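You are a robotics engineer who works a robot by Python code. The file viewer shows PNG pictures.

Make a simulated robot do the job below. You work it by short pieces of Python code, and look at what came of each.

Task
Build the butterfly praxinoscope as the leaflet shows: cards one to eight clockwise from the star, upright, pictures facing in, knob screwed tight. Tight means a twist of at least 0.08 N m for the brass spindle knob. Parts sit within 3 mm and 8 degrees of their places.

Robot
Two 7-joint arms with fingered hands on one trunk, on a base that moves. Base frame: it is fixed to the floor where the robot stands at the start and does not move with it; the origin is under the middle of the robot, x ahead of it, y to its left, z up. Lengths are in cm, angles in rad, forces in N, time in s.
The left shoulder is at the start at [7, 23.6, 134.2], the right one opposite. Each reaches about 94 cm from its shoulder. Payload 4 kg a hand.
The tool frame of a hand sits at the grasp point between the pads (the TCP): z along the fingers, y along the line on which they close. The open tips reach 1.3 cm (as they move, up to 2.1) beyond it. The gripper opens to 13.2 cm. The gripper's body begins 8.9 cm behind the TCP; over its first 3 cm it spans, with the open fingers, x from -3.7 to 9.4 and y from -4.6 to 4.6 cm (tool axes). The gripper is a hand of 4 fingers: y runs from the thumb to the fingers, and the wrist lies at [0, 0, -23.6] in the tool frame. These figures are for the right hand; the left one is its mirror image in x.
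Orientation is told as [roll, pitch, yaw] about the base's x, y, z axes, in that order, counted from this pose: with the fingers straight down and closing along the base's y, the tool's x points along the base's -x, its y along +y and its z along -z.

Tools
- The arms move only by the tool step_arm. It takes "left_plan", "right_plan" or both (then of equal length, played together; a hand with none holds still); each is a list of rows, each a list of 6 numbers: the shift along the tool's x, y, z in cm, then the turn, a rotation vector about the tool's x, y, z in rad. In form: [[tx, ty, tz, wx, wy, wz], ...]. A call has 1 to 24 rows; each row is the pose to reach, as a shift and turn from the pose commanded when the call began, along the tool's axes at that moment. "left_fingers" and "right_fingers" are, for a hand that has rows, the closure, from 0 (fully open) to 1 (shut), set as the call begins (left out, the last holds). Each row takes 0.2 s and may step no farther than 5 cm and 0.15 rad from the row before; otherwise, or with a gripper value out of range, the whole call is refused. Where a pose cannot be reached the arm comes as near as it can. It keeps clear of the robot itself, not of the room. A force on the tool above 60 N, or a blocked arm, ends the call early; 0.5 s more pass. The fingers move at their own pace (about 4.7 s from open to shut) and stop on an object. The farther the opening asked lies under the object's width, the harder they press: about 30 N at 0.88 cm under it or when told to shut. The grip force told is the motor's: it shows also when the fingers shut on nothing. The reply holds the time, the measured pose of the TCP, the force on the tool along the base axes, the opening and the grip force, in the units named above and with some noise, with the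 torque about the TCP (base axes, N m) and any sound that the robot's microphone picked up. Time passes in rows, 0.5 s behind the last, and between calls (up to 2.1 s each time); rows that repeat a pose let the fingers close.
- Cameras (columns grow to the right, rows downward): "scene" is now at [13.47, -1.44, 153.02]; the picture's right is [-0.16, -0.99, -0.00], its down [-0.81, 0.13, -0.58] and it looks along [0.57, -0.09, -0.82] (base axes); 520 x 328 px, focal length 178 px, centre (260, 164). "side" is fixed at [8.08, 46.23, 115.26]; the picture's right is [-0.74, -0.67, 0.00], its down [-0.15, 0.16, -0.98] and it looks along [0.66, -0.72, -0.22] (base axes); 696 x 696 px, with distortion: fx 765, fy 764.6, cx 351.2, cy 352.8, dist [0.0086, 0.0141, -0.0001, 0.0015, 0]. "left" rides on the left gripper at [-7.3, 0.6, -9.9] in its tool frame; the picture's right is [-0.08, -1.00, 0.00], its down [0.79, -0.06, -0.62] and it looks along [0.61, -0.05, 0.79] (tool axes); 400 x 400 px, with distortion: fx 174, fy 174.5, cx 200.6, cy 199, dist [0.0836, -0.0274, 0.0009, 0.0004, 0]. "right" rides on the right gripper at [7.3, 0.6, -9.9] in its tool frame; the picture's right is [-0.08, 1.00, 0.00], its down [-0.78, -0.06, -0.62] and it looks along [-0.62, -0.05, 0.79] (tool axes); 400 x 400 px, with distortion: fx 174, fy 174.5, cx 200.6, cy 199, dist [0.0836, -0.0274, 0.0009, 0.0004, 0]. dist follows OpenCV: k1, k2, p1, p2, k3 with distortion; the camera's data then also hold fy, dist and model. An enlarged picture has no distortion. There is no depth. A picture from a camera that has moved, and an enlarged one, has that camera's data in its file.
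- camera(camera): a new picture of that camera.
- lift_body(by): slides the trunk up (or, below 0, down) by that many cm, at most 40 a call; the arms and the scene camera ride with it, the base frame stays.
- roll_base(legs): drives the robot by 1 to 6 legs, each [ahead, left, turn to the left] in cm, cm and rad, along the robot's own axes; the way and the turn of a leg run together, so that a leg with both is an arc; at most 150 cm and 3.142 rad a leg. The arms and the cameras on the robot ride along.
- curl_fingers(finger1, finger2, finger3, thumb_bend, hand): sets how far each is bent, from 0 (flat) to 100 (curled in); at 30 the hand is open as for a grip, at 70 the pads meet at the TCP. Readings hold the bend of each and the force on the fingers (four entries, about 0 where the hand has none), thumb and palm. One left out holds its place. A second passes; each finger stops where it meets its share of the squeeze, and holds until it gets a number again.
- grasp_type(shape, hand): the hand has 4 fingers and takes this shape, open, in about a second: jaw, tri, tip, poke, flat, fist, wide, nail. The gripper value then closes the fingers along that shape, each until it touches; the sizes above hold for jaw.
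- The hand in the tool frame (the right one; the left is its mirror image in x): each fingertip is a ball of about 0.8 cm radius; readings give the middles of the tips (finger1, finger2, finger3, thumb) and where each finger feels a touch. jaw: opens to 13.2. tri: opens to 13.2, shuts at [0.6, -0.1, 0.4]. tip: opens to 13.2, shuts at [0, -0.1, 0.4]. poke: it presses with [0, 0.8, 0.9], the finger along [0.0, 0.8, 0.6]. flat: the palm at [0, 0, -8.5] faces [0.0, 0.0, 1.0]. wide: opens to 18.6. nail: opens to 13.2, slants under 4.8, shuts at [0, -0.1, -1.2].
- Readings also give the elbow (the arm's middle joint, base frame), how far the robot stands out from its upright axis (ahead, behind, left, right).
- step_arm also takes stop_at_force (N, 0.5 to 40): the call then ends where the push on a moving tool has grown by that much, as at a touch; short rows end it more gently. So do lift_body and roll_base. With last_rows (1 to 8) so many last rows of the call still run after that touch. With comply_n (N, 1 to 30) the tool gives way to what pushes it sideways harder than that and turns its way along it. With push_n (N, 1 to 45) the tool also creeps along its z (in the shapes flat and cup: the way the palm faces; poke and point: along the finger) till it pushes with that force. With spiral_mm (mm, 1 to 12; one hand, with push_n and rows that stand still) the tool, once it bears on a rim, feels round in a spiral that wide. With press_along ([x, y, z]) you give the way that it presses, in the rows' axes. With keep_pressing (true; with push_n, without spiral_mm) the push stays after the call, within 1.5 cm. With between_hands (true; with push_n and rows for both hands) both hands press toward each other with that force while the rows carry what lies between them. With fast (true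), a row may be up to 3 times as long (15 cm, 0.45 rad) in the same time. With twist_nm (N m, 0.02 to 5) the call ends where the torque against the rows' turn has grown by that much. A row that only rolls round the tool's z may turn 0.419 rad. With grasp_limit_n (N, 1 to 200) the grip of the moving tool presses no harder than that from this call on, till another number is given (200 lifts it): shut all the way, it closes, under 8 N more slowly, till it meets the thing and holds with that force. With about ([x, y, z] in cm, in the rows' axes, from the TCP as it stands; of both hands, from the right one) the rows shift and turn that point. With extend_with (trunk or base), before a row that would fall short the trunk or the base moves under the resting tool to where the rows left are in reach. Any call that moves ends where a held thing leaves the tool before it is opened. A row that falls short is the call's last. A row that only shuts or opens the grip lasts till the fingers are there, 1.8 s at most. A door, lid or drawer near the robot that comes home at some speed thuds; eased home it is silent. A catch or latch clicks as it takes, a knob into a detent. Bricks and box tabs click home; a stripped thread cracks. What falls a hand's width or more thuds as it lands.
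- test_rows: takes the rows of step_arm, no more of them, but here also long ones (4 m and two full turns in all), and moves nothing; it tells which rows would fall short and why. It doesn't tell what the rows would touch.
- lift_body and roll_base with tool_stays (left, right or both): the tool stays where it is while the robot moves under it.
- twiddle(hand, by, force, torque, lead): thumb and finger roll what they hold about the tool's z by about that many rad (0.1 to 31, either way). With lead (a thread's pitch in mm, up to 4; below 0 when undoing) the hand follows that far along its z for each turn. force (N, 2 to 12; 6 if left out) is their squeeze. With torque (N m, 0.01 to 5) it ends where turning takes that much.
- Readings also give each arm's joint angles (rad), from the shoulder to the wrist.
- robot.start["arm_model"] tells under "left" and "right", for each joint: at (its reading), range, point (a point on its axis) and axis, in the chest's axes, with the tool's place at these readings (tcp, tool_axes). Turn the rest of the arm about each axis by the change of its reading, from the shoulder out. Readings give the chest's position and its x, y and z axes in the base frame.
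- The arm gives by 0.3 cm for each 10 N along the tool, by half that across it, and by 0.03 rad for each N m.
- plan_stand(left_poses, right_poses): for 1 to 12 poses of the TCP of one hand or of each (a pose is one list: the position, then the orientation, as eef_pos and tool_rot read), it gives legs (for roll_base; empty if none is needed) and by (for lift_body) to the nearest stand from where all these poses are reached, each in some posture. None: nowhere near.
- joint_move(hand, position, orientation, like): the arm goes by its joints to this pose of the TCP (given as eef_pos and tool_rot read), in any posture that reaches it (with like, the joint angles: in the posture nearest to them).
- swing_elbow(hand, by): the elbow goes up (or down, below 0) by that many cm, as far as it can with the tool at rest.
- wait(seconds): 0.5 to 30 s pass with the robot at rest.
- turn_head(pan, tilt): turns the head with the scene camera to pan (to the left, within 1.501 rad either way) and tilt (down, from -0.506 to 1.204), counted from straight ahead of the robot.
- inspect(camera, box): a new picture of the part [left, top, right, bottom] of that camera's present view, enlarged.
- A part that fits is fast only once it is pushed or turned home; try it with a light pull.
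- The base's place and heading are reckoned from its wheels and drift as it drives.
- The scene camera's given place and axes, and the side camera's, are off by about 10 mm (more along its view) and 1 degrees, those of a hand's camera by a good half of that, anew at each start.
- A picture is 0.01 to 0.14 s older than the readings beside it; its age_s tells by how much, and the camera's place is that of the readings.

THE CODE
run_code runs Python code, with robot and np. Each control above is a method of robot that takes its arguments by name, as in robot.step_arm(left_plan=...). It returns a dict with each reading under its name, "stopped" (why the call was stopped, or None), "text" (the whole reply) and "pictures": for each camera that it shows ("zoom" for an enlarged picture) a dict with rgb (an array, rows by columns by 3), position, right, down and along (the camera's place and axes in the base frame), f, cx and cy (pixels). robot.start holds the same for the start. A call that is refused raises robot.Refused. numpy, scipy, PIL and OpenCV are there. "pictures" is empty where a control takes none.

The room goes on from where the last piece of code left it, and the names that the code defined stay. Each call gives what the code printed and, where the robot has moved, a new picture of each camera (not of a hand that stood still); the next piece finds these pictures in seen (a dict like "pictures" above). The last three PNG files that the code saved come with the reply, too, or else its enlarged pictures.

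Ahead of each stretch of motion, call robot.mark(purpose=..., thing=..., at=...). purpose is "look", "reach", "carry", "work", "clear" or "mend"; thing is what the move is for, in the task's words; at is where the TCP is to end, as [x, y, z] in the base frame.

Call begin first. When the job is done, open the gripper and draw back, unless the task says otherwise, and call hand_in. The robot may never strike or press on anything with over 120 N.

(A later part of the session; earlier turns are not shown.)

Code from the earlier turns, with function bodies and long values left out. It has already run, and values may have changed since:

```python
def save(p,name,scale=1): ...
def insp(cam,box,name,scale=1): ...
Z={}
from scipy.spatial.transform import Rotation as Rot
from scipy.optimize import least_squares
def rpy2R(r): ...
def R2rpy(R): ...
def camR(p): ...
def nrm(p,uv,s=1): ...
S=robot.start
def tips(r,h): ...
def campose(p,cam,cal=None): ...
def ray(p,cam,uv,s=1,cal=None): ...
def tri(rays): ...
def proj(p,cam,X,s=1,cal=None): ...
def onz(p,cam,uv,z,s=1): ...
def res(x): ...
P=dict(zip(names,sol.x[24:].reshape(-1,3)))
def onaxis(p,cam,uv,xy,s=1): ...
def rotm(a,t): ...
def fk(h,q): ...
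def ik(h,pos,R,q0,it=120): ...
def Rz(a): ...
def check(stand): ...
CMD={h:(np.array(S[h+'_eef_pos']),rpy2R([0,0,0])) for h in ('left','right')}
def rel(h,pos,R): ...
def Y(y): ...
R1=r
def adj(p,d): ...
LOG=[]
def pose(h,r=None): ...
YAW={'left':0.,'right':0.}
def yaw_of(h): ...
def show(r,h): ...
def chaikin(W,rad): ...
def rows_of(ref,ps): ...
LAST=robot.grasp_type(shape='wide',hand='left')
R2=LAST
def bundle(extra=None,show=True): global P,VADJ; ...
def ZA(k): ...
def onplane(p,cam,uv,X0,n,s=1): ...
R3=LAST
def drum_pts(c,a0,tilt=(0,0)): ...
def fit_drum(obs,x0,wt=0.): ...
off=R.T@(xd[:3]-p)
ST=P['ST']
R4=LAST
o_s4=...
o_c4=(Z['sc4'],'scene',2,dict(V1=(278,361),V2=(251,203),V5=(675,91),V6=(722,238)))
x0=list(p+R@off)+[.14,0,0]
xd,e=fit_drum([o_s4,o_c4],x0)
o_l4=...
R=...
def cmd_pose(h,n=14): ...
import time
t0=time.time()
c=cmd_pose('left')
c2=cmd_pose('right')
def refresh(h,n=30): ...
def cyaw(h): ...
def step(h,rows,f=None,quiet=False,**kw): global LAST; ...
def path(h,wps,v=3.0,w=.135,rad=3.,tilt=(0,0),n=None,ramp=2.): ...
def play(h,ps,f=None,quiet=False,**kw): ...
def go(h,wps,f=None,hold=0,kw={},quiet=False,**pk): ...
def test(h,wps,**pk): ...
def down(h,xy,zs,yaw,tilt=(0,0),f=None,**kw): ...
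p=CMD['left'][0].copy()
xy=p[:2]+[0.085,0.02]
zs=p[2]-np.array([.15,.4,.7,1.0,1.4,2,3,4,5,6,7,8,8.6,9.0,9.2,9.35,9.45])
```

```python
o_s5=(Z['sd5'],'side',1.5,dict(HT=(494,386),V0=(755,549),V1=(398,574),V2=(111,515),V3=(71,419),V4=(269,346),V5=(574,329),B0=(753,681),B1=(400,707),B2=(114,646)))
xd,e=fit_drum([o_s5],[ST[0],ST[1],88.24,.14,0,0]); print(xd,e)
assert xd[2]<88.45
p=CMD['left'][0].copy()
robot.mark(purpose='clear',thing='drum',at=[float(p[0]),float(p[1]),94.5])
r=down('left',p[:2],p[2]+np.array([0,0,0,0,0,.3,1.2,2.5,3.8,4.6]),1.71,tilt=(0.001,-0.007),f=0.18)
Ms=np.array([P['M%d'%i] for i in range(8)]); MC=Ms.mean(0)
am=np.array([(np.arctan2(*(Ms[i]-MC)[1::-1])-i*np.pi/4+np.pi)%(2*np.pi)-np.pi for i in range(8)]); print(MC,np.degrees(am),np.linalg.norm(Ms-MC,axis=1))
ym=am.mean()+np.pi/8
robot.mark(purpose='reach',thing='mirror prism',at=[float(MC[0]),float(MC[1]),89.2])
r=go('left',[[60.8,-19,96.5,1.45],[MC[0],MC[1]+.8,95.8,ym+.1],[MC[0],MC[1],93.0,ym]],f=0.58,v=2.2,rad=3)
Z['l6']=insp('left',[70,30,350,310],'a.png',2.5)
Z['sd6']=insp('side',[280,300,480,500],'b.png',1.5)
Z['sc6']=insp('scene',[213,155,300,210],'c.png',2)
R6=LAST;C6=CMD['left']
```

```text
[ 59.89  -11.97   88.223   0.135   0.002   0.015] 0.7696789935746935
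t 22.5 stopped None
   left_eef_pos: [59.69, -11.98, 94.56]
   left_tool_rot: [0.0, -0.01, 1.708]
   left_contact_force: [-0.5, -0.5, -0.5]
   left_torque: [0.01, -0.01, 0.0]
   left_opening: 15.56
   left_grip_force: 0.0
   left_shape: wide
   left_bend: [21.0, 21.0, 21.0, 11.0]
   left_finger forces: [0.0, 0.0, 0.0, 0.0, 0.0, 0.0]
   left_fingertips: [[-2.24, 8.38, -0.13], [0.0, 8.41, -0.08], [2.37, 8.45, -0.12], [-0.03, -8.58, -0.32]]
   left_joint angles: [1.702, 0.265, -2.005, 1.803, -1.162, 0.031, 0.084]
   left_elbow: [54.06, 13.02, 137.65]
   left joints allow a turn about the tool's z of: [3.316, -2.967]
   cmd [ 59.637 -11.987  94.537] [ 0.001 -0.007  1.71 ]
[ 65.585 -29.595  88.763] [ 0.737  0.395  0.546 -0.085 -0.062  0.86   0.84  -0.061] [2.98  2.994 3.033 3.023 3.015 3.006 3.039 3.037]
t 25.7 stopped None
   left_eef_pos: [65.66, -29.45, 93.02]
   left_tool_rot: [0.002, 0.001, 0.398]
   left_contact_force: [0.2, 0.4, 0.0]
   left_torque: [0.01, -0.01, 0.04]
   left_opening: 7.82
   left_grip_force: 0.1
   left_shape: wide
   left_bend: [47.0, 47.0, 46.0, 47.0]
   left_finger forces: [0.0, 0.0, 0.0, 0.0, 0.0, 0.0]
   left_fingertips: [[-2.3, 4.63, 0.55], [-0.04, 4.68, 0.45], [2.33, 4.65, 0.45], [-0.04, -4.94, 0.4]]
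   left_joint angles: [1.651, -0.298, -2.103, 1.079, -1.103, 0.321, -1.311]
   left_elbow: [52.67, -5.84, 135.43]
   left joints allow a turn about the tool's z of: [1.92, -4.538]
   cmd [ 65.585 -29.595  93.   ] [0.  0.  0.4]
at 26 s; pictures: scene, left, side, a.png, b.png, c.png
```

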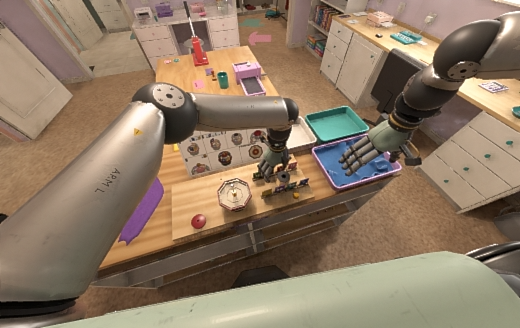

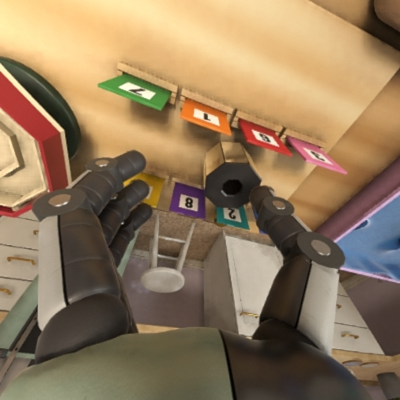

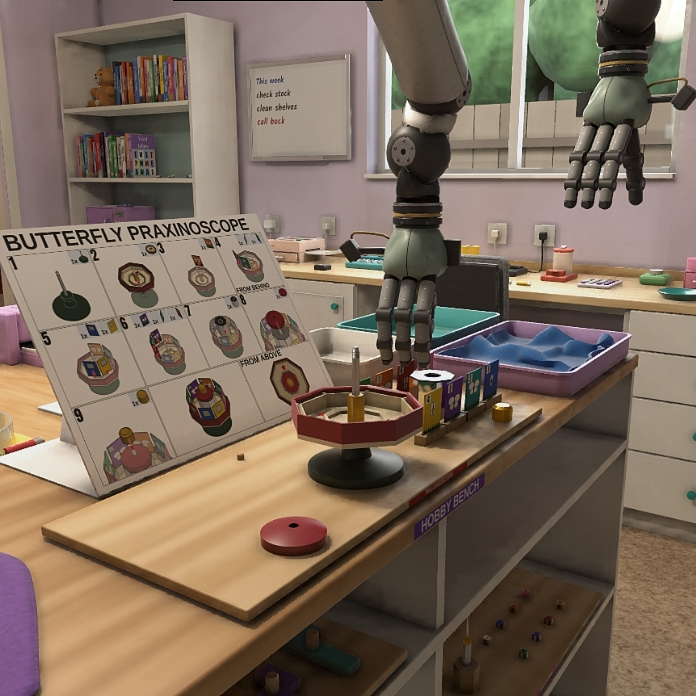

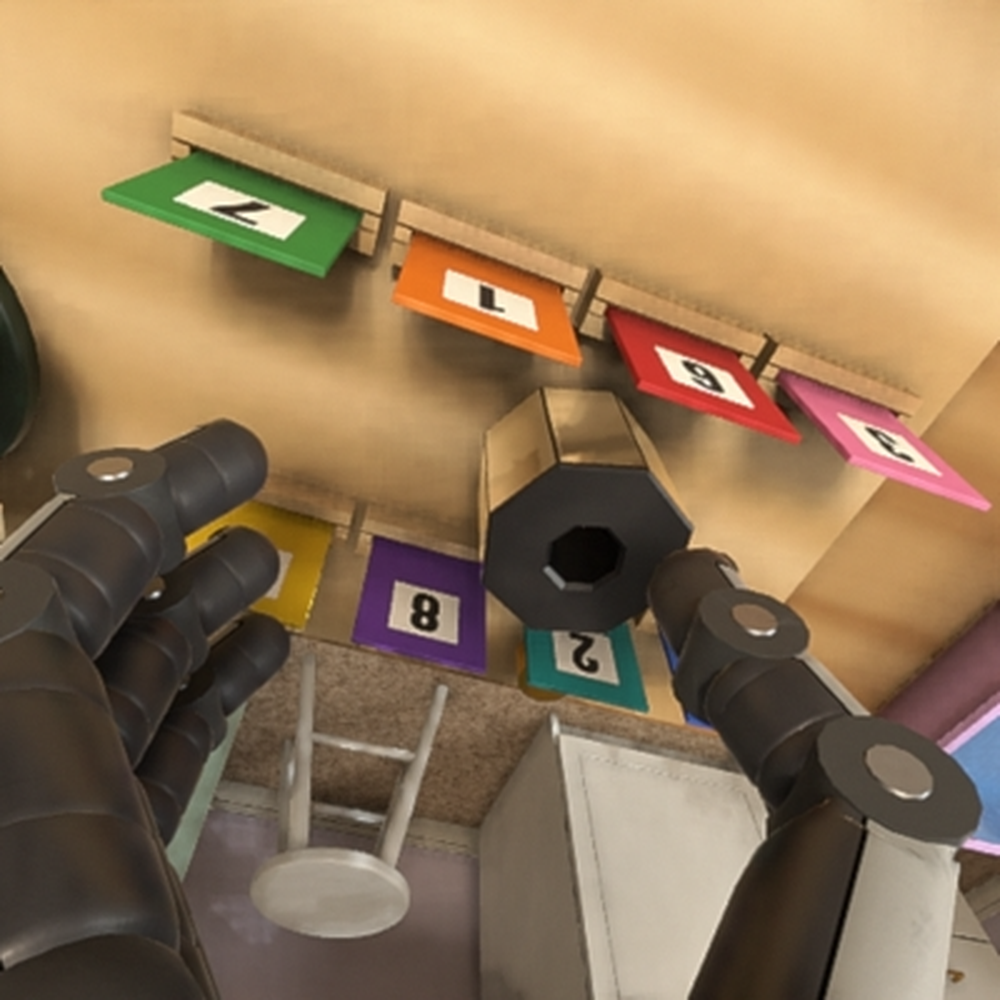

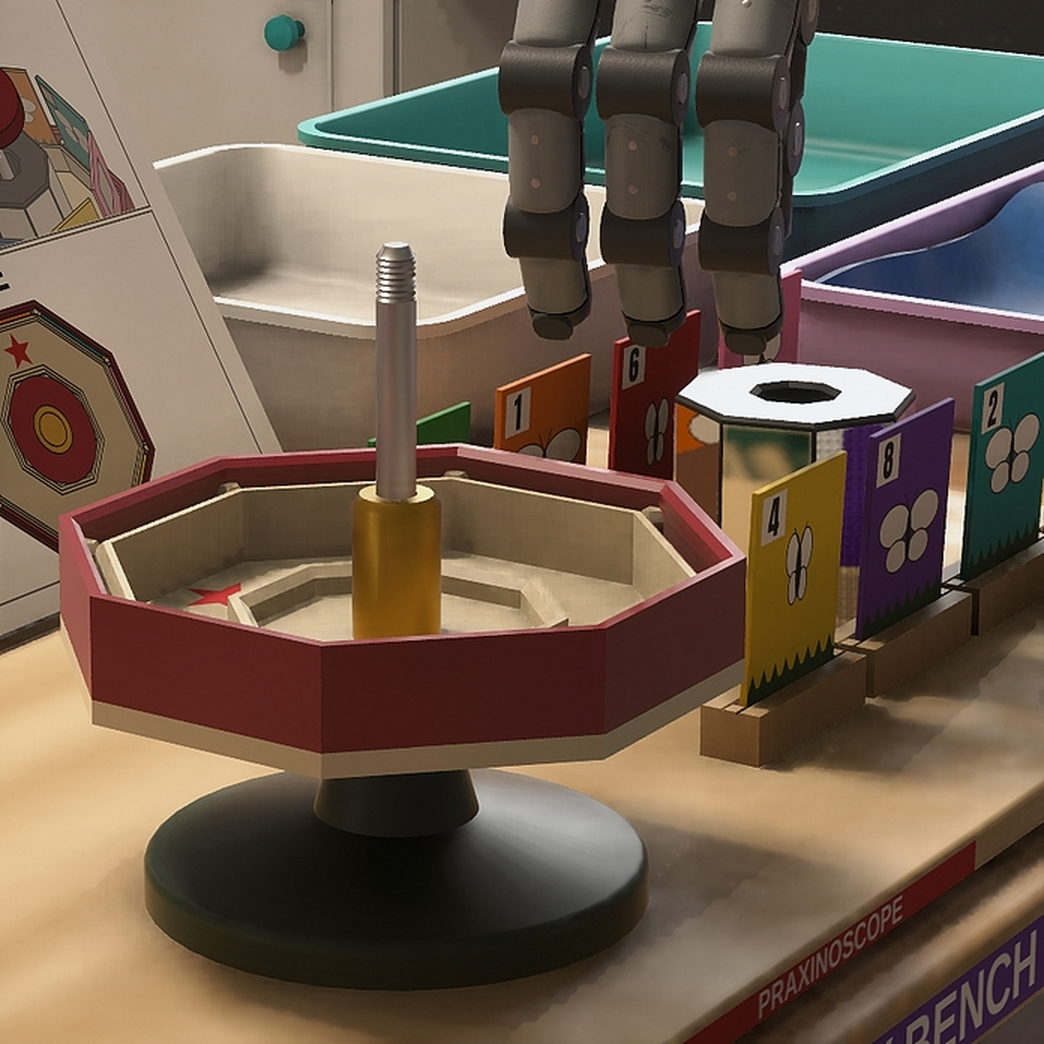

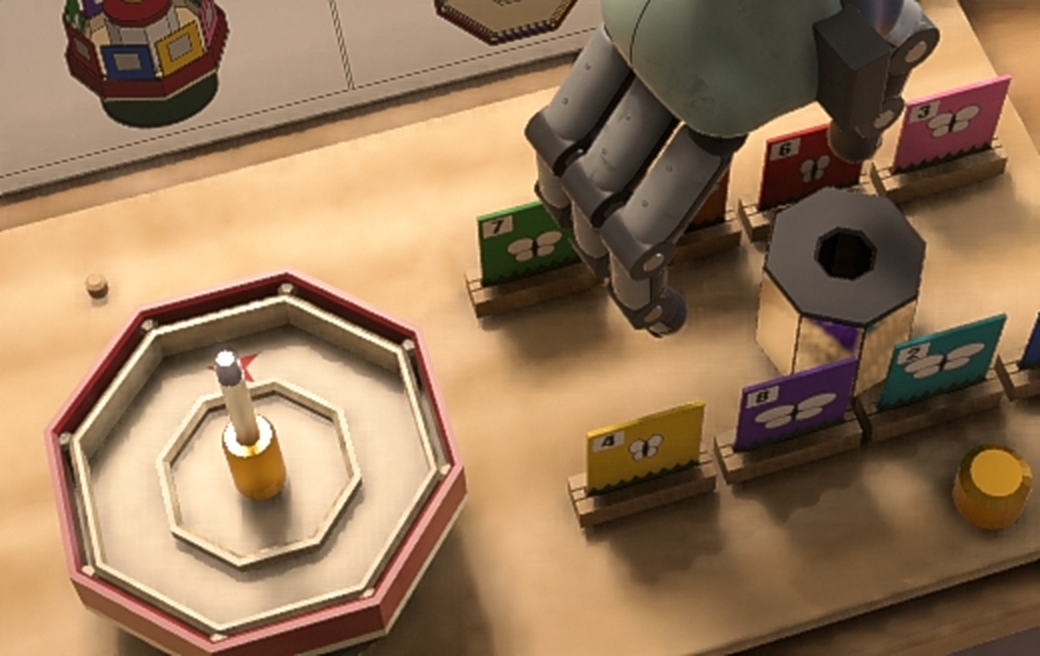

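```python
def prism_pts(c,a0,tilt=(0,0)):
    R=Rot.from_rotvec([tilt[0],tilt[1],0]).as_matrix()
    d={'M%d'%i:np.array([3.02*np.cos(a0+i*np.pi/4),3.02*np.sin(a0+i*np.pi/4),0]) for i in range(8)}
    d.update({'N%d'%i:d['M%d'%i]-[0,0,5.5] for i in range(8)}); d['MT']=np.array([0,0,.06])
    return {k:np.array(c)+R@v for k,v in d.items()}
def fit_obj(fn,obs,x0,wt=0.):
    def f(x):
        D=fn(x[:3],x[3],x[4:6])
        return np.concatenate([proj(p,c,D[n],s)-uv for p,c,s,d in obs for n,uv in d.items()]+[x[4:6]*wt])
    so=least_squares(f,x0); return so.x,np.sqrt(np.mean(so.fun**2))
ol=(Z['l6'],'left',2.5,dict(MT=(585,557),M0=(557,463),M1=(490,513),M2=(481,581),M3=(530,629),M6=(694,528),M7=(649,468)))
oc=(Z['sc6'],'scene',2,dict(MT=(846,252),M0=(826,186),M1=(776,215),M2=(763,268),M3=(801,314),M4=(867,325),M5=(918,293),M6=(926,240),M7=(888,197)))
os_=(Z['sd6'],'side',1.5,dict(MT=(795,391),M1=(676,400),M2=(722,421),M3=(815,427),M4=(895,416),M5=(916,391)))
x0=[65,-33,88.76,0,0,0]
print(fit_obj(prism_pts,[oc,os_],x0,1000)); xm,e=fit_obj(prism_pts,[ol,oc,os_],x0,1000); print(xm,e)
print(onz(Z['l6'],'left',(585,557),88.82,2.5))
cl=dict(c7L=(103,197),c7R=(324,273),c1L=(394,297),c1R=(581,362),c6L=(639,386),c6R=(800,440),c3L=(848,461),c3R=(990,508),c8L=(353,641),c8R=(486,670),c2R=(648,709))
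for n,uv in cl.items(): print(n,onz(Z['l6'],'left',uv,P[n][2],2.5)-P[n])
for n,uv in dict(c7L=(477,217),c3R=(1011,76),c4L=(587,432),c4R=(704,403),c2R=(1004,316),KT=(996,472),ST=(225,359),PT=(96,283)).items(): print(n,onz(Z['sc6'],'scene',uv,P[n][2],2)-P[n])
U=np.array([np.cos(.14),np.sin(.14),0]); V=np.array([-U[1],U[0],0])
for i in range(1,9):
    c=(P['c%dL'%i]+P['c%dR'%i])/2; print(i,c,round((c-xm[:3])@U,2),round((c-xm[:3])@V,2))
test('left',[[xm[0],xm[1],92,.42],[xm[0],xm[1],88.4,.42],[xm[0],xm[1],98,.42]])
```

```text
(array([ 65.46 , -33.459,  88.498,  -0.009,  -0.001,   0.001]), np.float64(3.9127514182843264))
[ 65.138 -33.026  88.809   0.313   0.012   0.001] 22.542775708997993
[ 65.048 -33.395  88.82 ]
c7L [-0.107 -0.08   0.   ]
c7R [-0.063 -0.064  0.   ]
c1L [-0.039 -0.045  0.   ]
c1R [-0.013  0.001  0.   ]
c6L [-0.075 -0.001  0.   ]
c6R [-0.015  0.044  0.   ]
c3L [-0.09   0.039  0.   ]
c3R [0.004 0.017 0.   ]
c8L [-0.02  -0.057  0.   ]
c8R [0.11  0.046 0.   ]
c2R [0.147 0.156 0.   ]
c7L [0.124 0.014 0.   ]
c3R [ 0.068 -0.053  0.   ]
c4L [0.132 0.013 0.   ]
c4R [-0.01   0.026  0.   ]
c2R [0.017 0.077 0.   ]
KT [0.03  0.037 0.   ]
ST [0.058 0.041 0.   ]
PT [-0.038 -0.01   0.   ]
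1 [ 69.373 -28.12   89.541] 4.88 4.27
2 [ 60.943 -36.16   89.534] -4.59 -2.52
3 [ 70.91  -39.167  89.54 ] 4.86 -6.89
4 [ 59.409 -25.097  89.535] -4.57 8.65
5 [ 61.714 -41.695  89.537] -4.6 -8.11
6 [ 70.148 -33.659  89.541] 4.87 -1.33
7 [ 68.605 -22.581  89.543] 4.89 9.86
8 [ 60.179 -30.627  89.534] -4.58 3.07
7 every row is in reach
left fingertips at the last pose, as now bent (base frame): [[65.4, -27.9, 97.4], [63.2, -28.7, 97.5], [61.1, -29.6, 97.5], [67.2, -37.5, 97.7]]
at 26 s; pictures: scene, side
```

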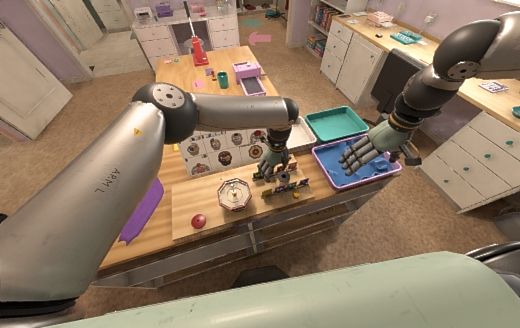

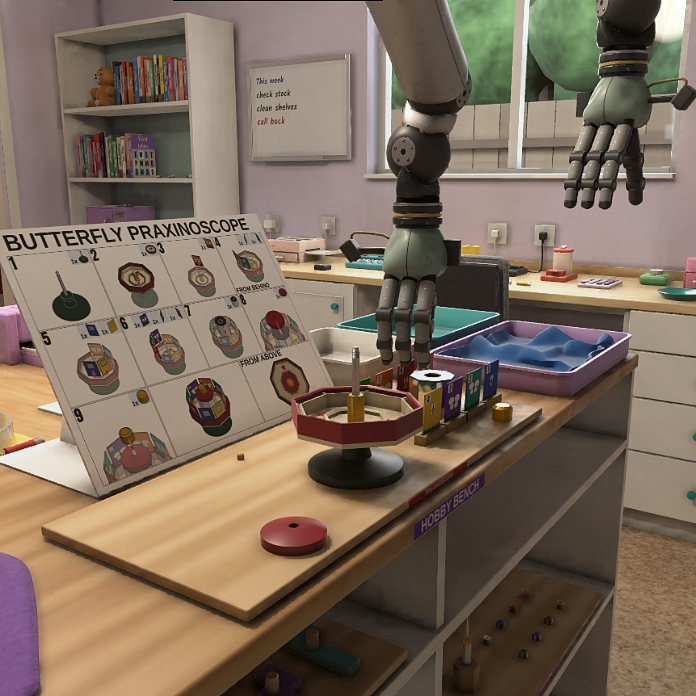

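```python
ol=(Z['l6'],'left',2.5,dict(MT=(585,557),M1=(557,463),M2=(490,513),M3=(481,581),M4=(530,629),M7=(694,528),M0=(649,468)))
os_=(Z['sd6'],'side',1.5,dict(MT=(795,391),M1=(676,402),M2=(722,424),M3=(815,430),M4=(895,419),M5=(916,394)))
xm,e=fit_obj(prism_pts,[ol,oc,os_],x0,1000); print(xm,e, fit_obj(prism_pts,[ol],x0,1000))
for i in range(1,9):
    c=(P['c%dL'%i]+P['c%dR'%i])/2; print(i,c,round((c-xm[:3])@U,2),round((c-xm[:3])@V,2))
o_s6=(Z['sd6'],'side',1.5,dict(HT=(396,492),V0=(606,627),V1=(320,647),V2=(90,597),V3=(58,516),V4=(217,457),V5=(461,444),V6=(676,480),V7=(748,556),B0=(604,733),B1=(322,753),B2=(92,701)))
o_c6=(Z['sc6'],'scene',2,dict(V1=(72,582),V2=(45,433),V3=(139,310),V4=(288,271),V5=(421,331),V6=(463,468),V7=(381,602)))
print(fit_drum([o_s6,o_c6],[ST[0],ST[1],88.24,.14,0,0]))
test('left',[[xm[0],xm[1],92,.39],[xm[0],xm[1],88.4,.39],[xm[0],xm[1],98,.39]])
```

```text
[ 65.191 -33.318  88.677  -0.011  -0.001  -0.001] 5.6377624568239595 (array([ 64.932, -33.48 ,  88.551,  -0.001,  -0.   ,  -0.   ]), np.float64(0.8629806472858519))
1 [ 69.373 -28.12   89.541] 4.87 4.56
2 [ 60.943 -36.16   89.534] -4.6 -2.22
3 [ 70.91  -39.167  89.54 ] 4.85 -6.59
4 [ 59.409 -25.097  89.535] -4.58 8.95
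5 [ 61.714 -41.695  89.537] -4.61 -7.81
6 [ 70.148 -33.659  89.541] 4.86 -1.03
7 [ 68.605 -22.581  89.543] 4.88 10.16
8 [ 60.179 -30.627  89.534] -4.59 3.36
(array([ 59.787, -11.899,  88.238,   0.135,  -0.003,   0.005]), np.float64(1.327589295007301))
7 every row is in reach
left fingertips at the last pose, as now bent (base frame): [[65.6, -28.2, 97.4], [63.4, -28.9, 97.5], [61.3, -29.8, 97.5], [67.1, -37.8, 97.7]]
at 26 s; pictures: scene, side
```

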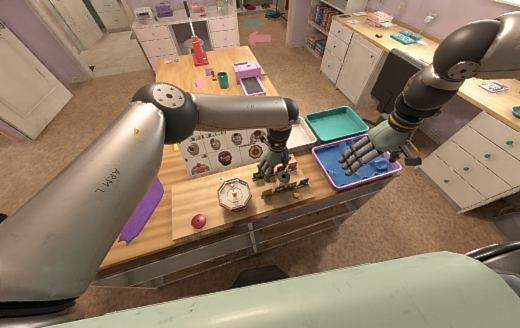

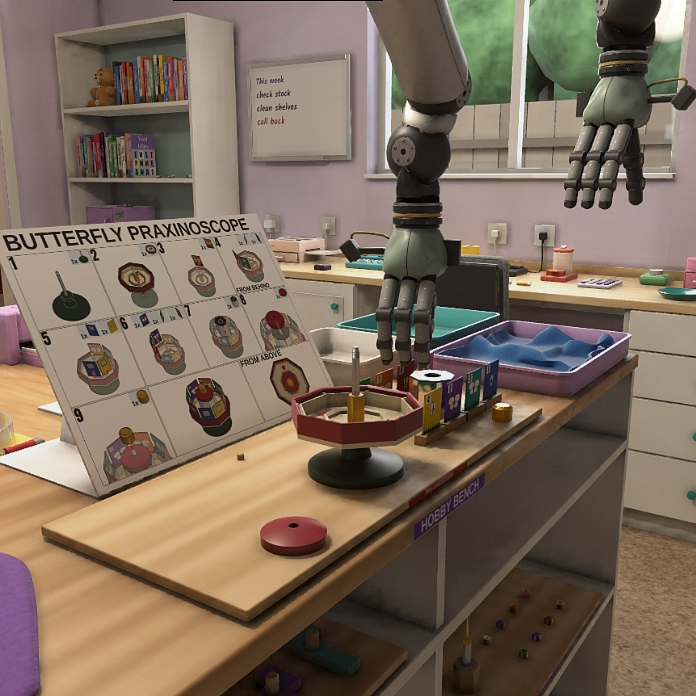

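```python
for o in (ol,oc,os_):
    print(o[1],o[0]['age_s'])
    for n,uv in o[3].items(): print('  ',n,onz(o[0],o[1],uv,88.76,o[2]))
Z['sd6b']=insp('side',[385,335,501,451],'b.png',1.5)
Z['l6b']=insp('left',[185,125,285,225],'a.png',2.5)
```

```text
left 0.047
   MT [ 65.017 -33.425  88.76 ]
   M1 [ 67.102 -31.238  88.76 ]
   M2 [ 65.073 -30.416  88.76 ]
   M3 [ 62.98  -31.232  88.76 ]
   M4 [ 62.043 -33.387  88.76 ]
   M7 [ 67.129 -35.518  88.76 ]
   M0 [ 68.027 -33.375  88.76 ]
scene 0.048
   MT [ 65.185 -33.5    88.76 ]
   M0 [ 68.092 -33.446  88.76 ]
   M1 [ 67.166 -31.355  88.76 ]
   M2 [ 65.036 -30.405  88.76 ]
   M3 [ 62.947 -31.326  88.76 ]
   M4 [ 62.116 -33.518  88.76 ]
   M5 [ 63.08 -35.62  88.76]
   M6 [ 65.188 -36.47   88.76 ]
   M7 [ 67.231 -35.576  88.76 ]
side 0.086
   MT [ 65.361 -33.066  88.76 ]
   M1 [ 66.921 -30.244  88.76 ]
   M2 [ 64.832 -29.363  88.76 ]
   M3 [ 62.836 -30.423  88.76 ]
   M4 [ 61.981 -32.541  88.76 ]
   M5 [ 62.949 -34.843  88.76 ]
at 26 s; pictures: b.png, a.png
```

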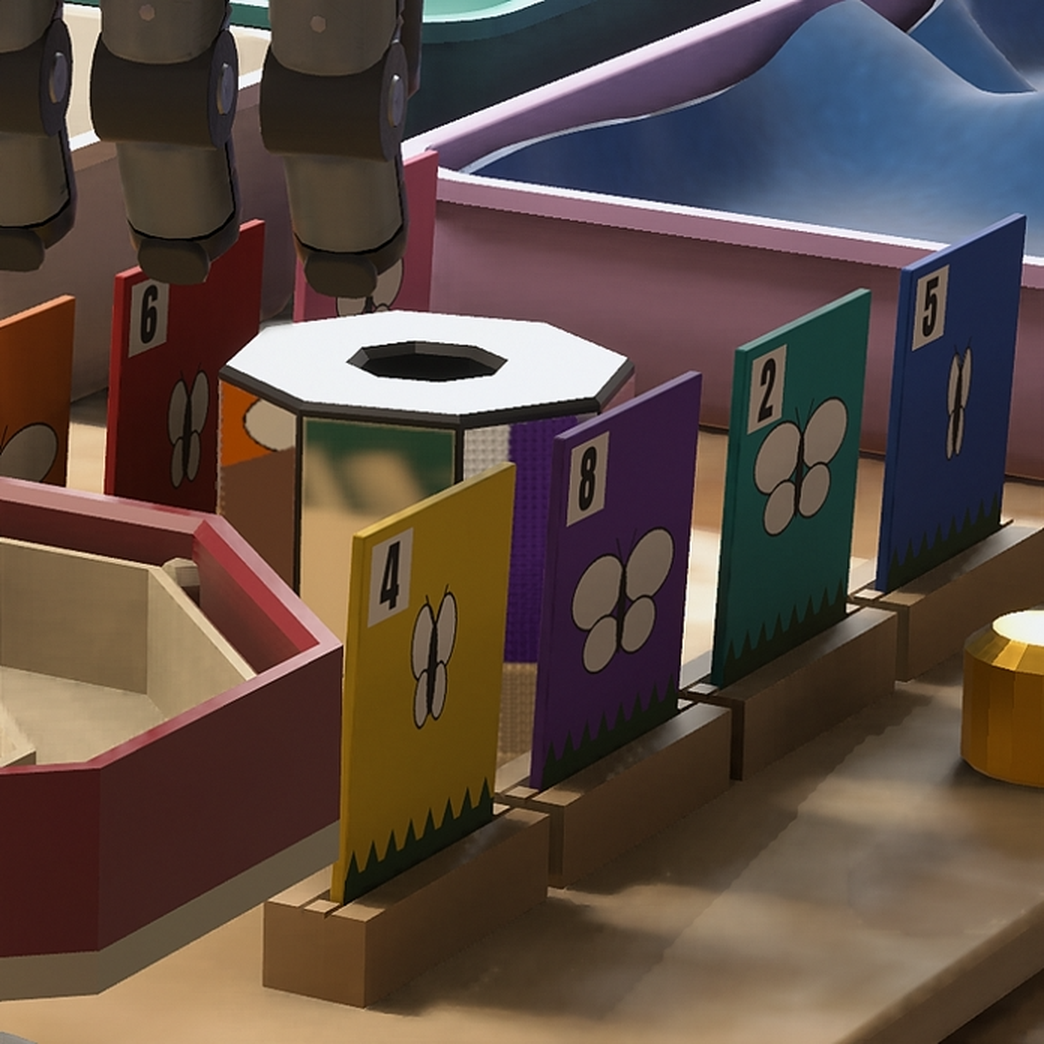

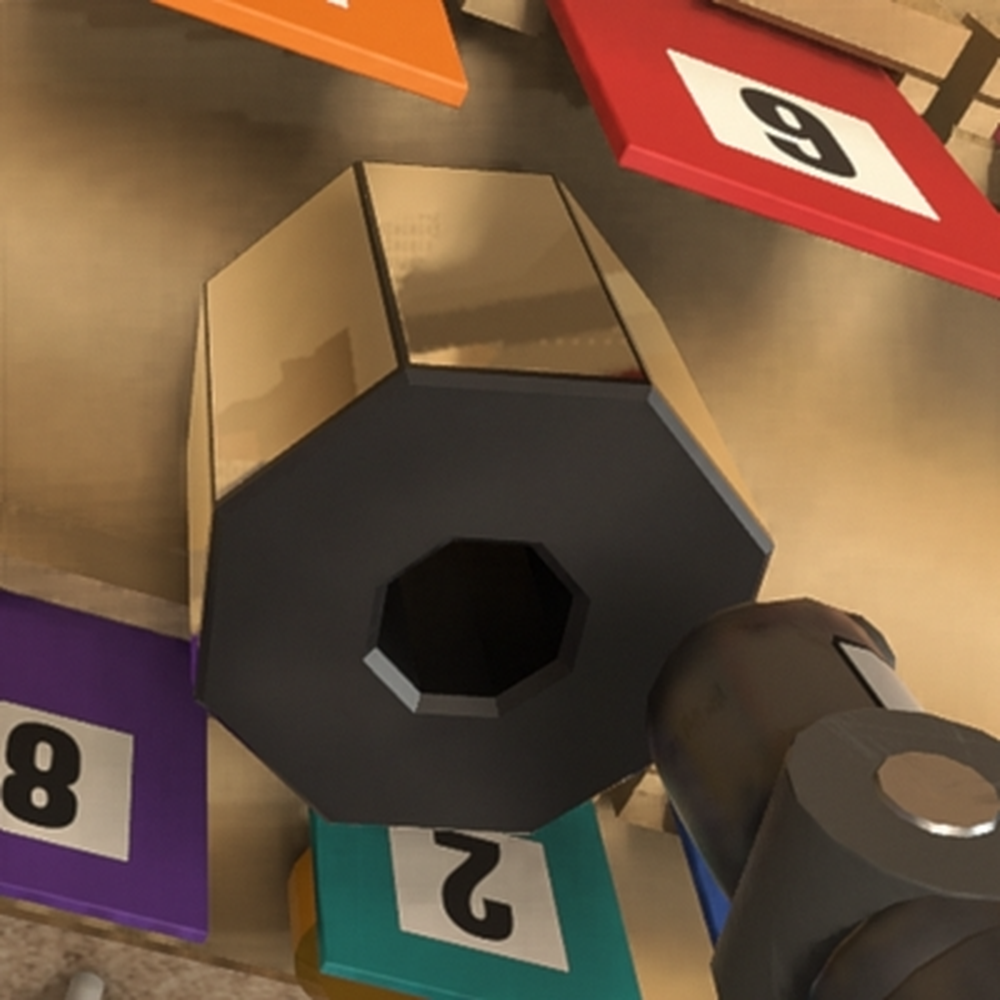

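```python
LAST=robot.wait(seconds=0.5); show(LAST,'left')
Z['sd6b']=insp('side',[385,335,501,451],'b.png',1.5)
Z['l6b']=insp('left',[70,30,350,310],'a.png',2.5)
Z['sc6b']=insp('scene',[228,155,315,210],'c.png',2)
```

```text
t 26.2 stopped None
   left_eef_pos: [65.69, -29.47, 92.98]
   left_tool_rot: [0.002, 0.001, 0.4]
   left_contact_force: [-0.3, 0.4, 0.0]
   left_mean force: [-0.02, -0.17, 0.07]
   left_torque: [0.01, 0.0, 0.01]
   left_opening: 7.82
   left_grip_force: 0.0
   left_shape: wide
   left_bend: [47.0, 47.0, 46.0, 47.0]
   left_finger forces: [0.1, 0.0, 0.0, 0.0, 0.0, 0.1]
   left_fingertips: [[-2.3, 4.63, 0.55], [-0.04, 4.68, 0.45], [2.33, 4.65, 0.45], [-0.04, -4.94, 0.4]]
   left_joint angles: [1.649, -0.298, -2.105, 1.077, -1.101, 0.321, -1.311]
   left_elbow: [52.54, -6.24, 135.22]
at 26 s; pictures: scene, side, b.png, a.png, c.png
```

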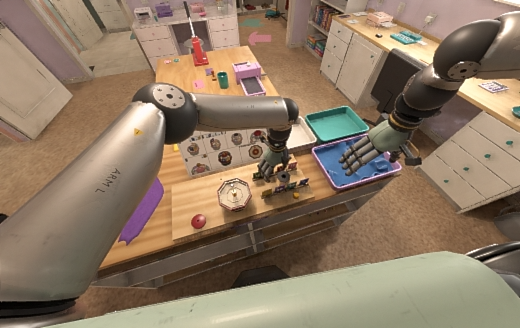

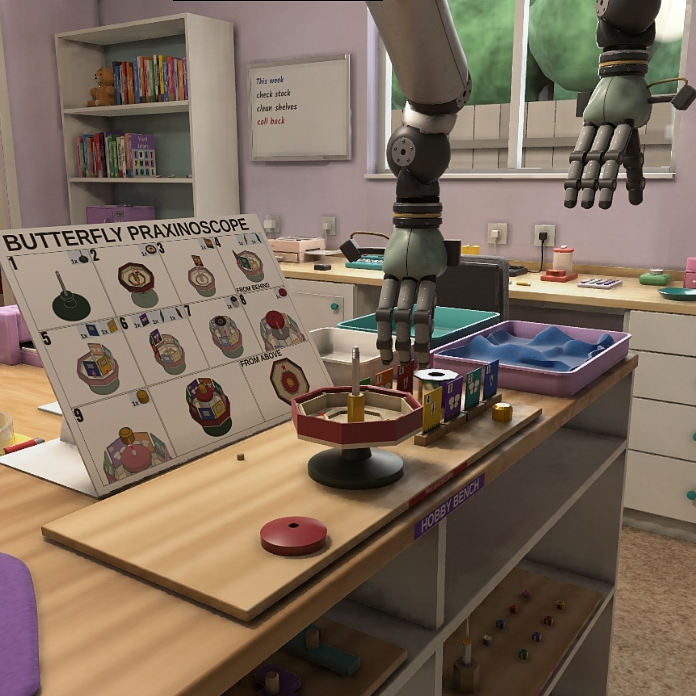

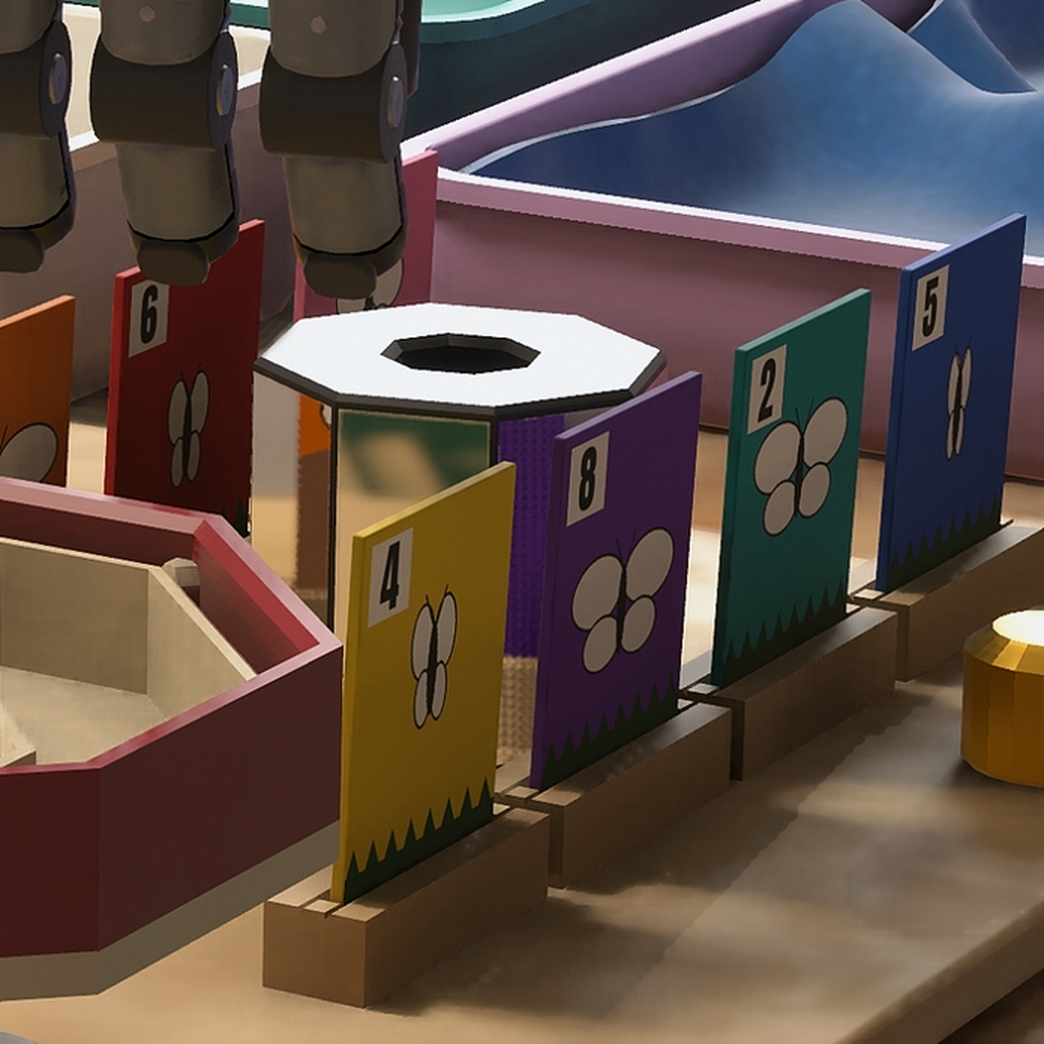

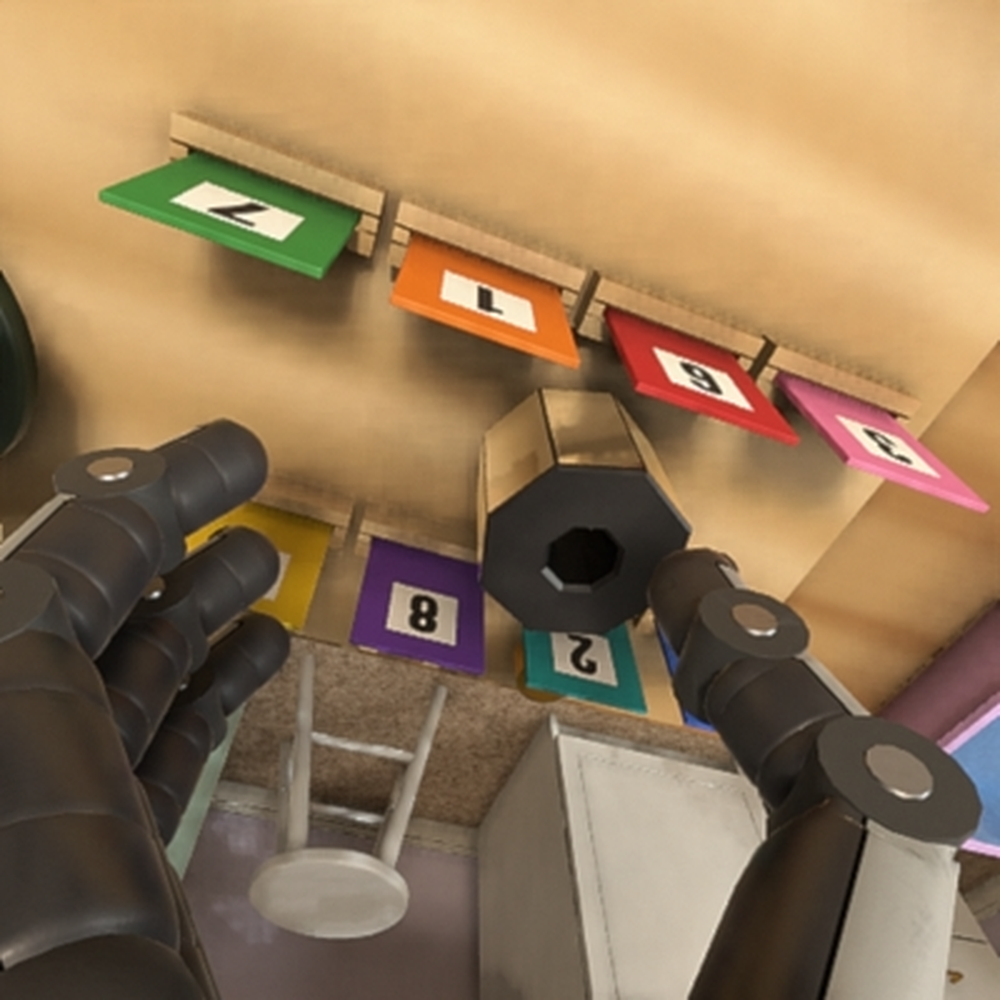

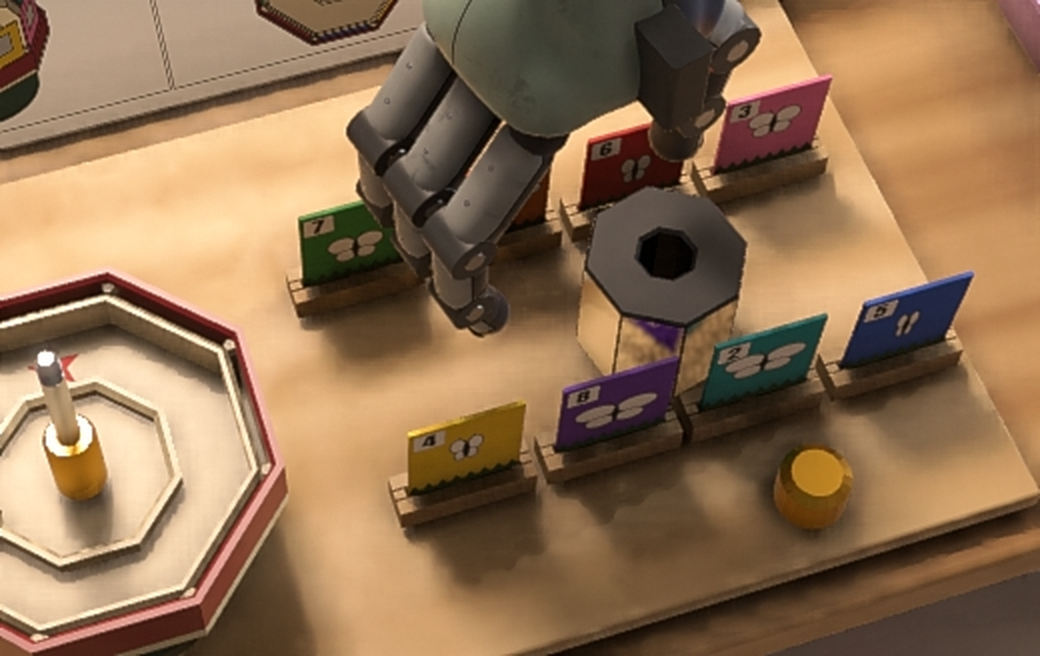

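```python
def intool(p,h,uv,s,axis,val,ref=None):
    pc,R=ref or CMD[h]; o,d=ray(p,h,uv,s); o=R.T@(o-pc); d=R.T@d; return o+d*(val-o[axis])/d[axis]
print('f1 DIP',intool(Z['l6b'],'left',(110,468),2.5,0,-3.3),'f1 ball',intool(Z['l6b'],'left',(228,461),2.5,0,-2.3),'f2 ball',intool(Z['l6b'],'left',(244,563),2.5,0,0),'f2 DIP',intool(Z['l6b'],'left',(147,590),2.5,0,-1.0))
print('th DIP',intool(Z['l6b'],'left',(755,617),2.5,0,-1.17),'PIP',intool(Z['l6b'],'left',(899,772),2.5,0,-1.27),'ball',intool(Z['l6b'],'left',(692,590),2.5,0,0))
print('f1 PIP (wide)',intool(Z['l3'],'left',(0,452),2.5,0,-3.4,pose('left',R3)),'DIP',intool(Z['l3'],'left',(44,327),2.5,0,-3.3,pose('left',R3)))
p,R=pose('left',R2)
for nm,uv,x in (('f3 PIP',(419,342),3.4),('f3 DIP',(351,550),3.3),('f3 MCP',(535,68),2.3),('f3 ball',(294,672),2.3),('t PIP',(845,165),1.27),('t DIP',(917,273),1.17),('t ball',(901,350),0)):
    print(nm,R.T@(onplane(Z['sd_h2'],'side',uv,p+R[:,0]*x,R[:,0],1.5)-p))
oc=(Z['sc6b'],'scene',2,dict(MT=(666,253),M0=(646,186),M1=(597,215),M2=(584,268),M3=(621,314),M4=(688,325),M5=(738,293),M6=(747,240),M7=(709,197)))
os_=(Z['sd6b'],'side',1.5,dict(MT=(461,353),M1=(254,366),M2=(335,404),M3=(496,416),M5=(667,355)))
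ol=(Z['l6b'],'left',2.5,dict(MT=(583,559),M1=(555,464),M2=(488,514),M3=(479,582),M4=(527,630),M7=(691,529),M0=(646,469)))
xm,e=fit_obj(prism_pts,[ol,oc,os_],x0,1000); print(xm,e)
```

```text
f1 DIP [-3.3    5.442 -2.017] f1 ball [-2.3    4.603  0.358] f2 ball [0.    4.648 0.365] f2 DIP [-1.     5.488 -1.932]
th DIP [-1.17  -4.858 -1.985] PIP [-1.27  -5.616 -5.243] ball [-0.    -4.712  0.295]
f1 PIP (wide) [-3.4    5.383 -5.439] DIP [-3.3    6.524 -2.526]
f3 PIP [ 3.4    6.641 -5.439]
f3 DIP [ 3.3    8.207 -2.441]
f3 MCP [ 2.3    2.753 -8.931]
f3 ball [ 2.3    8.642 -0.334]
t PIP [ 1.27  -5.996 -5.076]
t DIP [ 1.17  -8.073 -2.416]
t ball [-0.    -8.895 -0.429]
[ 65.031 -33.418  88.742   0.01   -0.002   0.   ] 1.8357763823664626
at 26 s; pictures: none, as the robot has not moved
```

```python
g=xm[:3]+0.1*U
robot.mark(purpose='reach',thing='mirror prism',at=[float(g[0]),float(g[1]),88.5])
r=go('left',[[g[0],g[1],92.3,.33],[g[0],g[1],88.5,.33]],f=0.61,v=1.3,rad=1.6)
Z['l7']=insp('left',[70,70,350,350],'a.png',2)
Z['sd7']=insp('side',[385,335,501,451],'b.png',1.2)
```

```text
t 28.5 stopped None
   left_eef_pos: [64.99, -33.09, 89.78]
   left_tool_rot: [-0.008, -0.002, 0.333]
   left_contact_force: [-0.2, -0.4, 0.2]
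   left_torque: [-0.02, 0.0, 0.0]
   left_opening: 7.32
   left_grip_force: 0.0
   left_shape: wide
   left_bend: [48.0, 48.0, 48.0, 48.0]
   left_finger forces: [0.0, 0.1, 0.0, 0.0, 0.0, 0.1]
   left_fingertips: [[-2.31, 4.55, 0.52], [-0.06, 4.33, 0.49], [2.26, 4.48, 0.5], [-0.04, -4.65, 0.38]]
   left_joint angles: [1.312, -0.382, -1.607, 0.674, -1.407, -0.197, -1.766]
   left_elbow: [49.78, -8.87, 126.15]
   left hand out of reach, approached as far as the arm can: row 7 (row 7: joint 2 at its end (1 is at the shoulder); short by 1.0 cm and 0.0 rad)
   left joints allow a turn about the tool's z of: [1.396, -1.396]
   cmd [ 65.13  -33.404  88.5  ] [0.   0.   0.33]
at 29 s; pictures: scene, left, side, a.png, b.png
```

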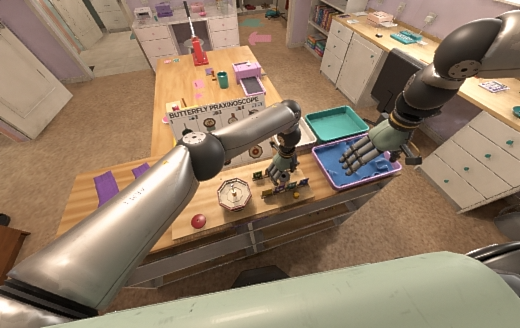

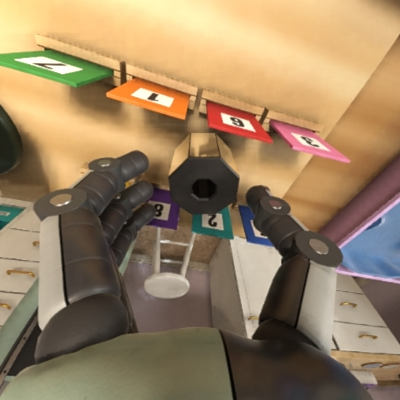

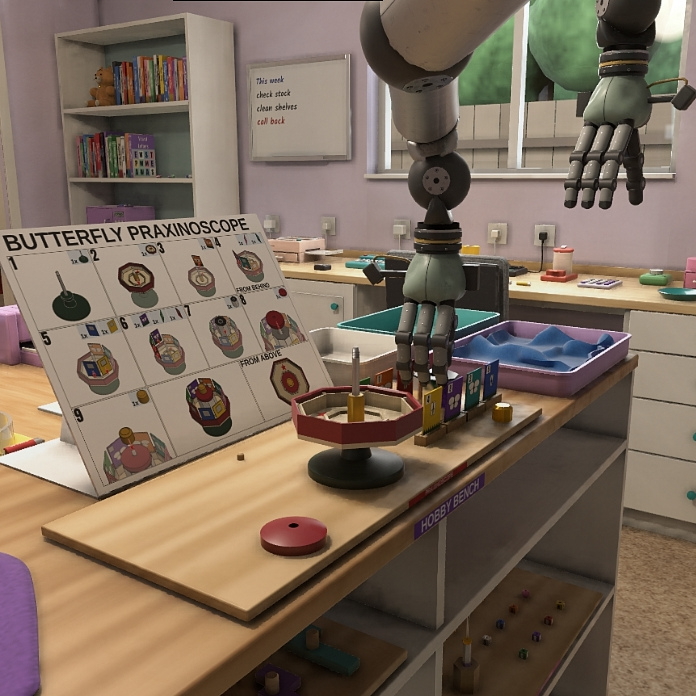

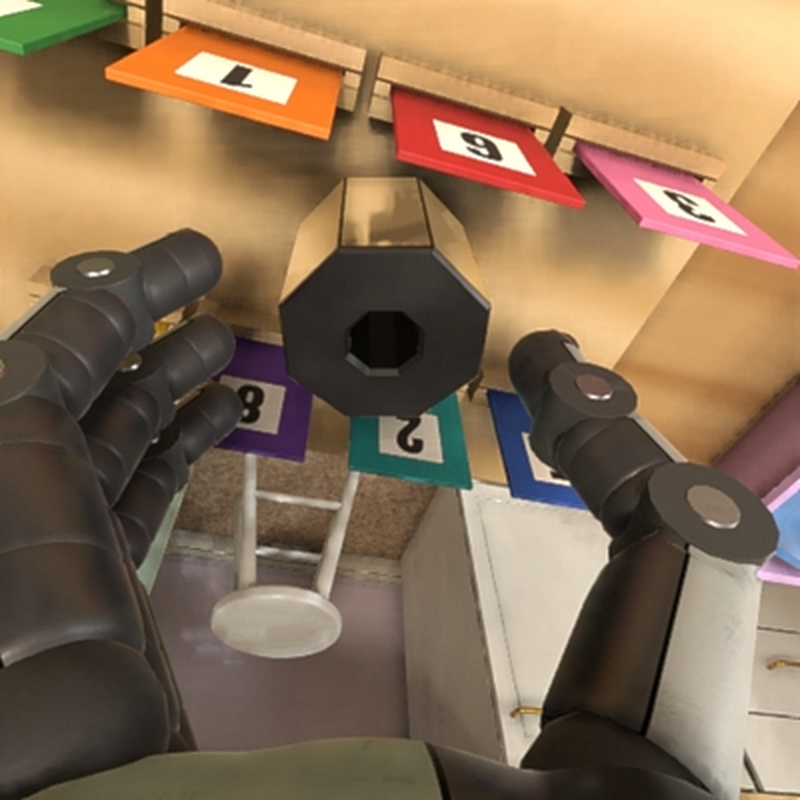

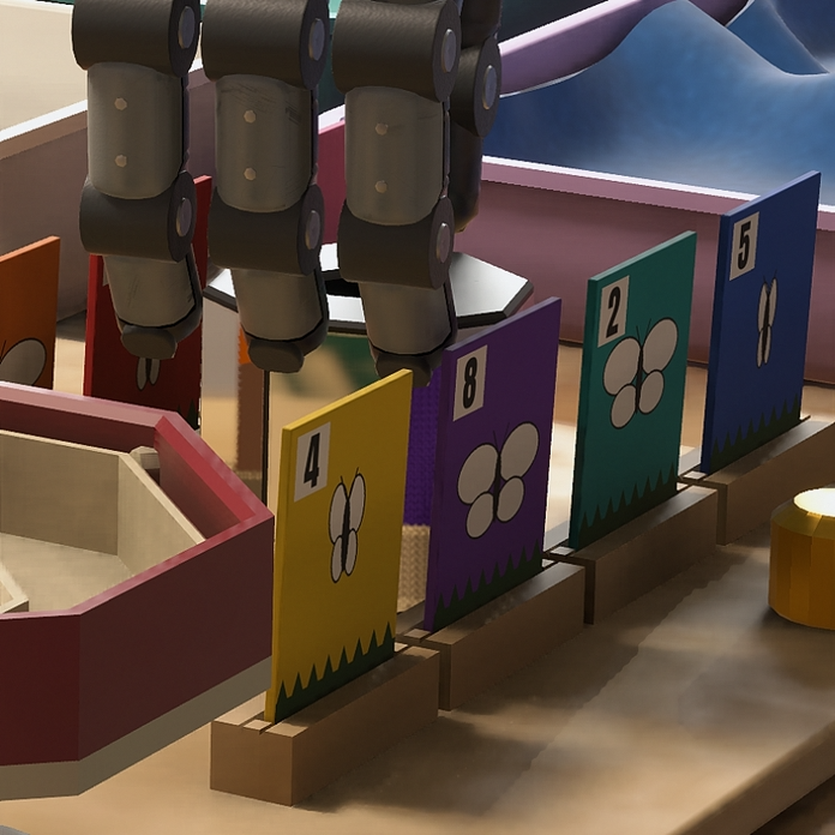

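```python
c=refresh('left'); print(c[0],R2rpy(c[1]),c[2:])
LAST=robot.lift_body(by=-1.3); show(LAST,'left'); print(LAST['chest position'])
c=refresh('left'); print(c[0],R2rpy(c[1]),c[2:]); refresh('right')
assert 88.0<LAST['left_eef_pos'][2]<88.8
r=step('left',[np.zeros(6)],f=0.9,grasp_limit_n=10)
Z['l7']=insp('left',[70,70,350,350],'a.png',2.5)
Z['sd7']=insp('side',[385,335,501,451],'b.png',1.2)
```

```text
[ 65.022 -33.227  89.794] [-0.006 -0.002  0.33 ] (np.float64(0.11874736139071729), 120)
t 29.4 stopped None
   left_eef_pos: [65.08, -33.23, 88.58]
   left_tool_rot: [-0.006, -0.002, 0.333]
   left_contact_force: [-0.2, -0.6, 0.7]
   left_torque: [0.04, 0.0, -0.01]
   left_opening: 7.32
   left_grip_force: 0.0
   left_shape: wide
   left_bend: [48.0, 48.0, 48.0, 48.0]
   left_finger forces: [0.0, 0.0, 0.0, 0.1, 0.0, 0.0]
   left_fingertips: [[-2.31, 4.55, 0.52], [-0.06, 4.33, 0.49], [2.26, 4.48, 0.5], [-0.04, -4.65, 0.38]]
   left_joint angles: [1.309, -0.389, -1.6, 0.658, -1.408, -0.204, -1.775]
   left_elbow: [49.88, -9.37, 124.95]
[13.47, -16.87, 133.02]
[ 65.051 -33.203  88.492] [-0.007 -0.002  0.33 ] (np.float64(0.13368150358817754), 120)
t 31.0 stopped None
   left_eef_pos: [65.08, -33.23, 88.57]
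   left_tool_rot: [-0.008, -0.002, 0.333]
   left_contact_force: [0.7, -0.2, 0.2]
   left_mean force: [-0.14, -0.05, 0.61]
   left_torque: [0.02, 0.01, -0.02]
   left_opening: 4.59
   left_grip_force: 9.9
   left_shape: wide
   left_bend: [59.0, 54.0, 58.0, 55.0]
   left_finger forces: [1.8, 5.5, 2.7, 0.0, 10.0, 0.1]
   left_fingertips: [[-2.3, 2.65, 0.41], [0.01, 3.49, 0.49], [2.24, 2.73, 0.59], [0.01, -3.41, 0.37]]
   left_touch: [[-1.9, 2.05, 0.49], [0.0, 2.93, 0.51], [1.8, 2.33, 0.49], [0.03, -2.68, 0.41]]
   left_joint angles: [1.307, -0.386, -1.6, 0.663, -1.408, -0.206, -1.773]
   left_elbow: [50.21, -9.08, 124.98]
   left joints allow a turn about the tool's z of: [1.396, -1.396]
   cmd [ 65.051 -33.203  88.492] [-0.007 -0.002  0.33 ]
at 31 s; pictures: scene, right, left, side, a.png, b.png
```

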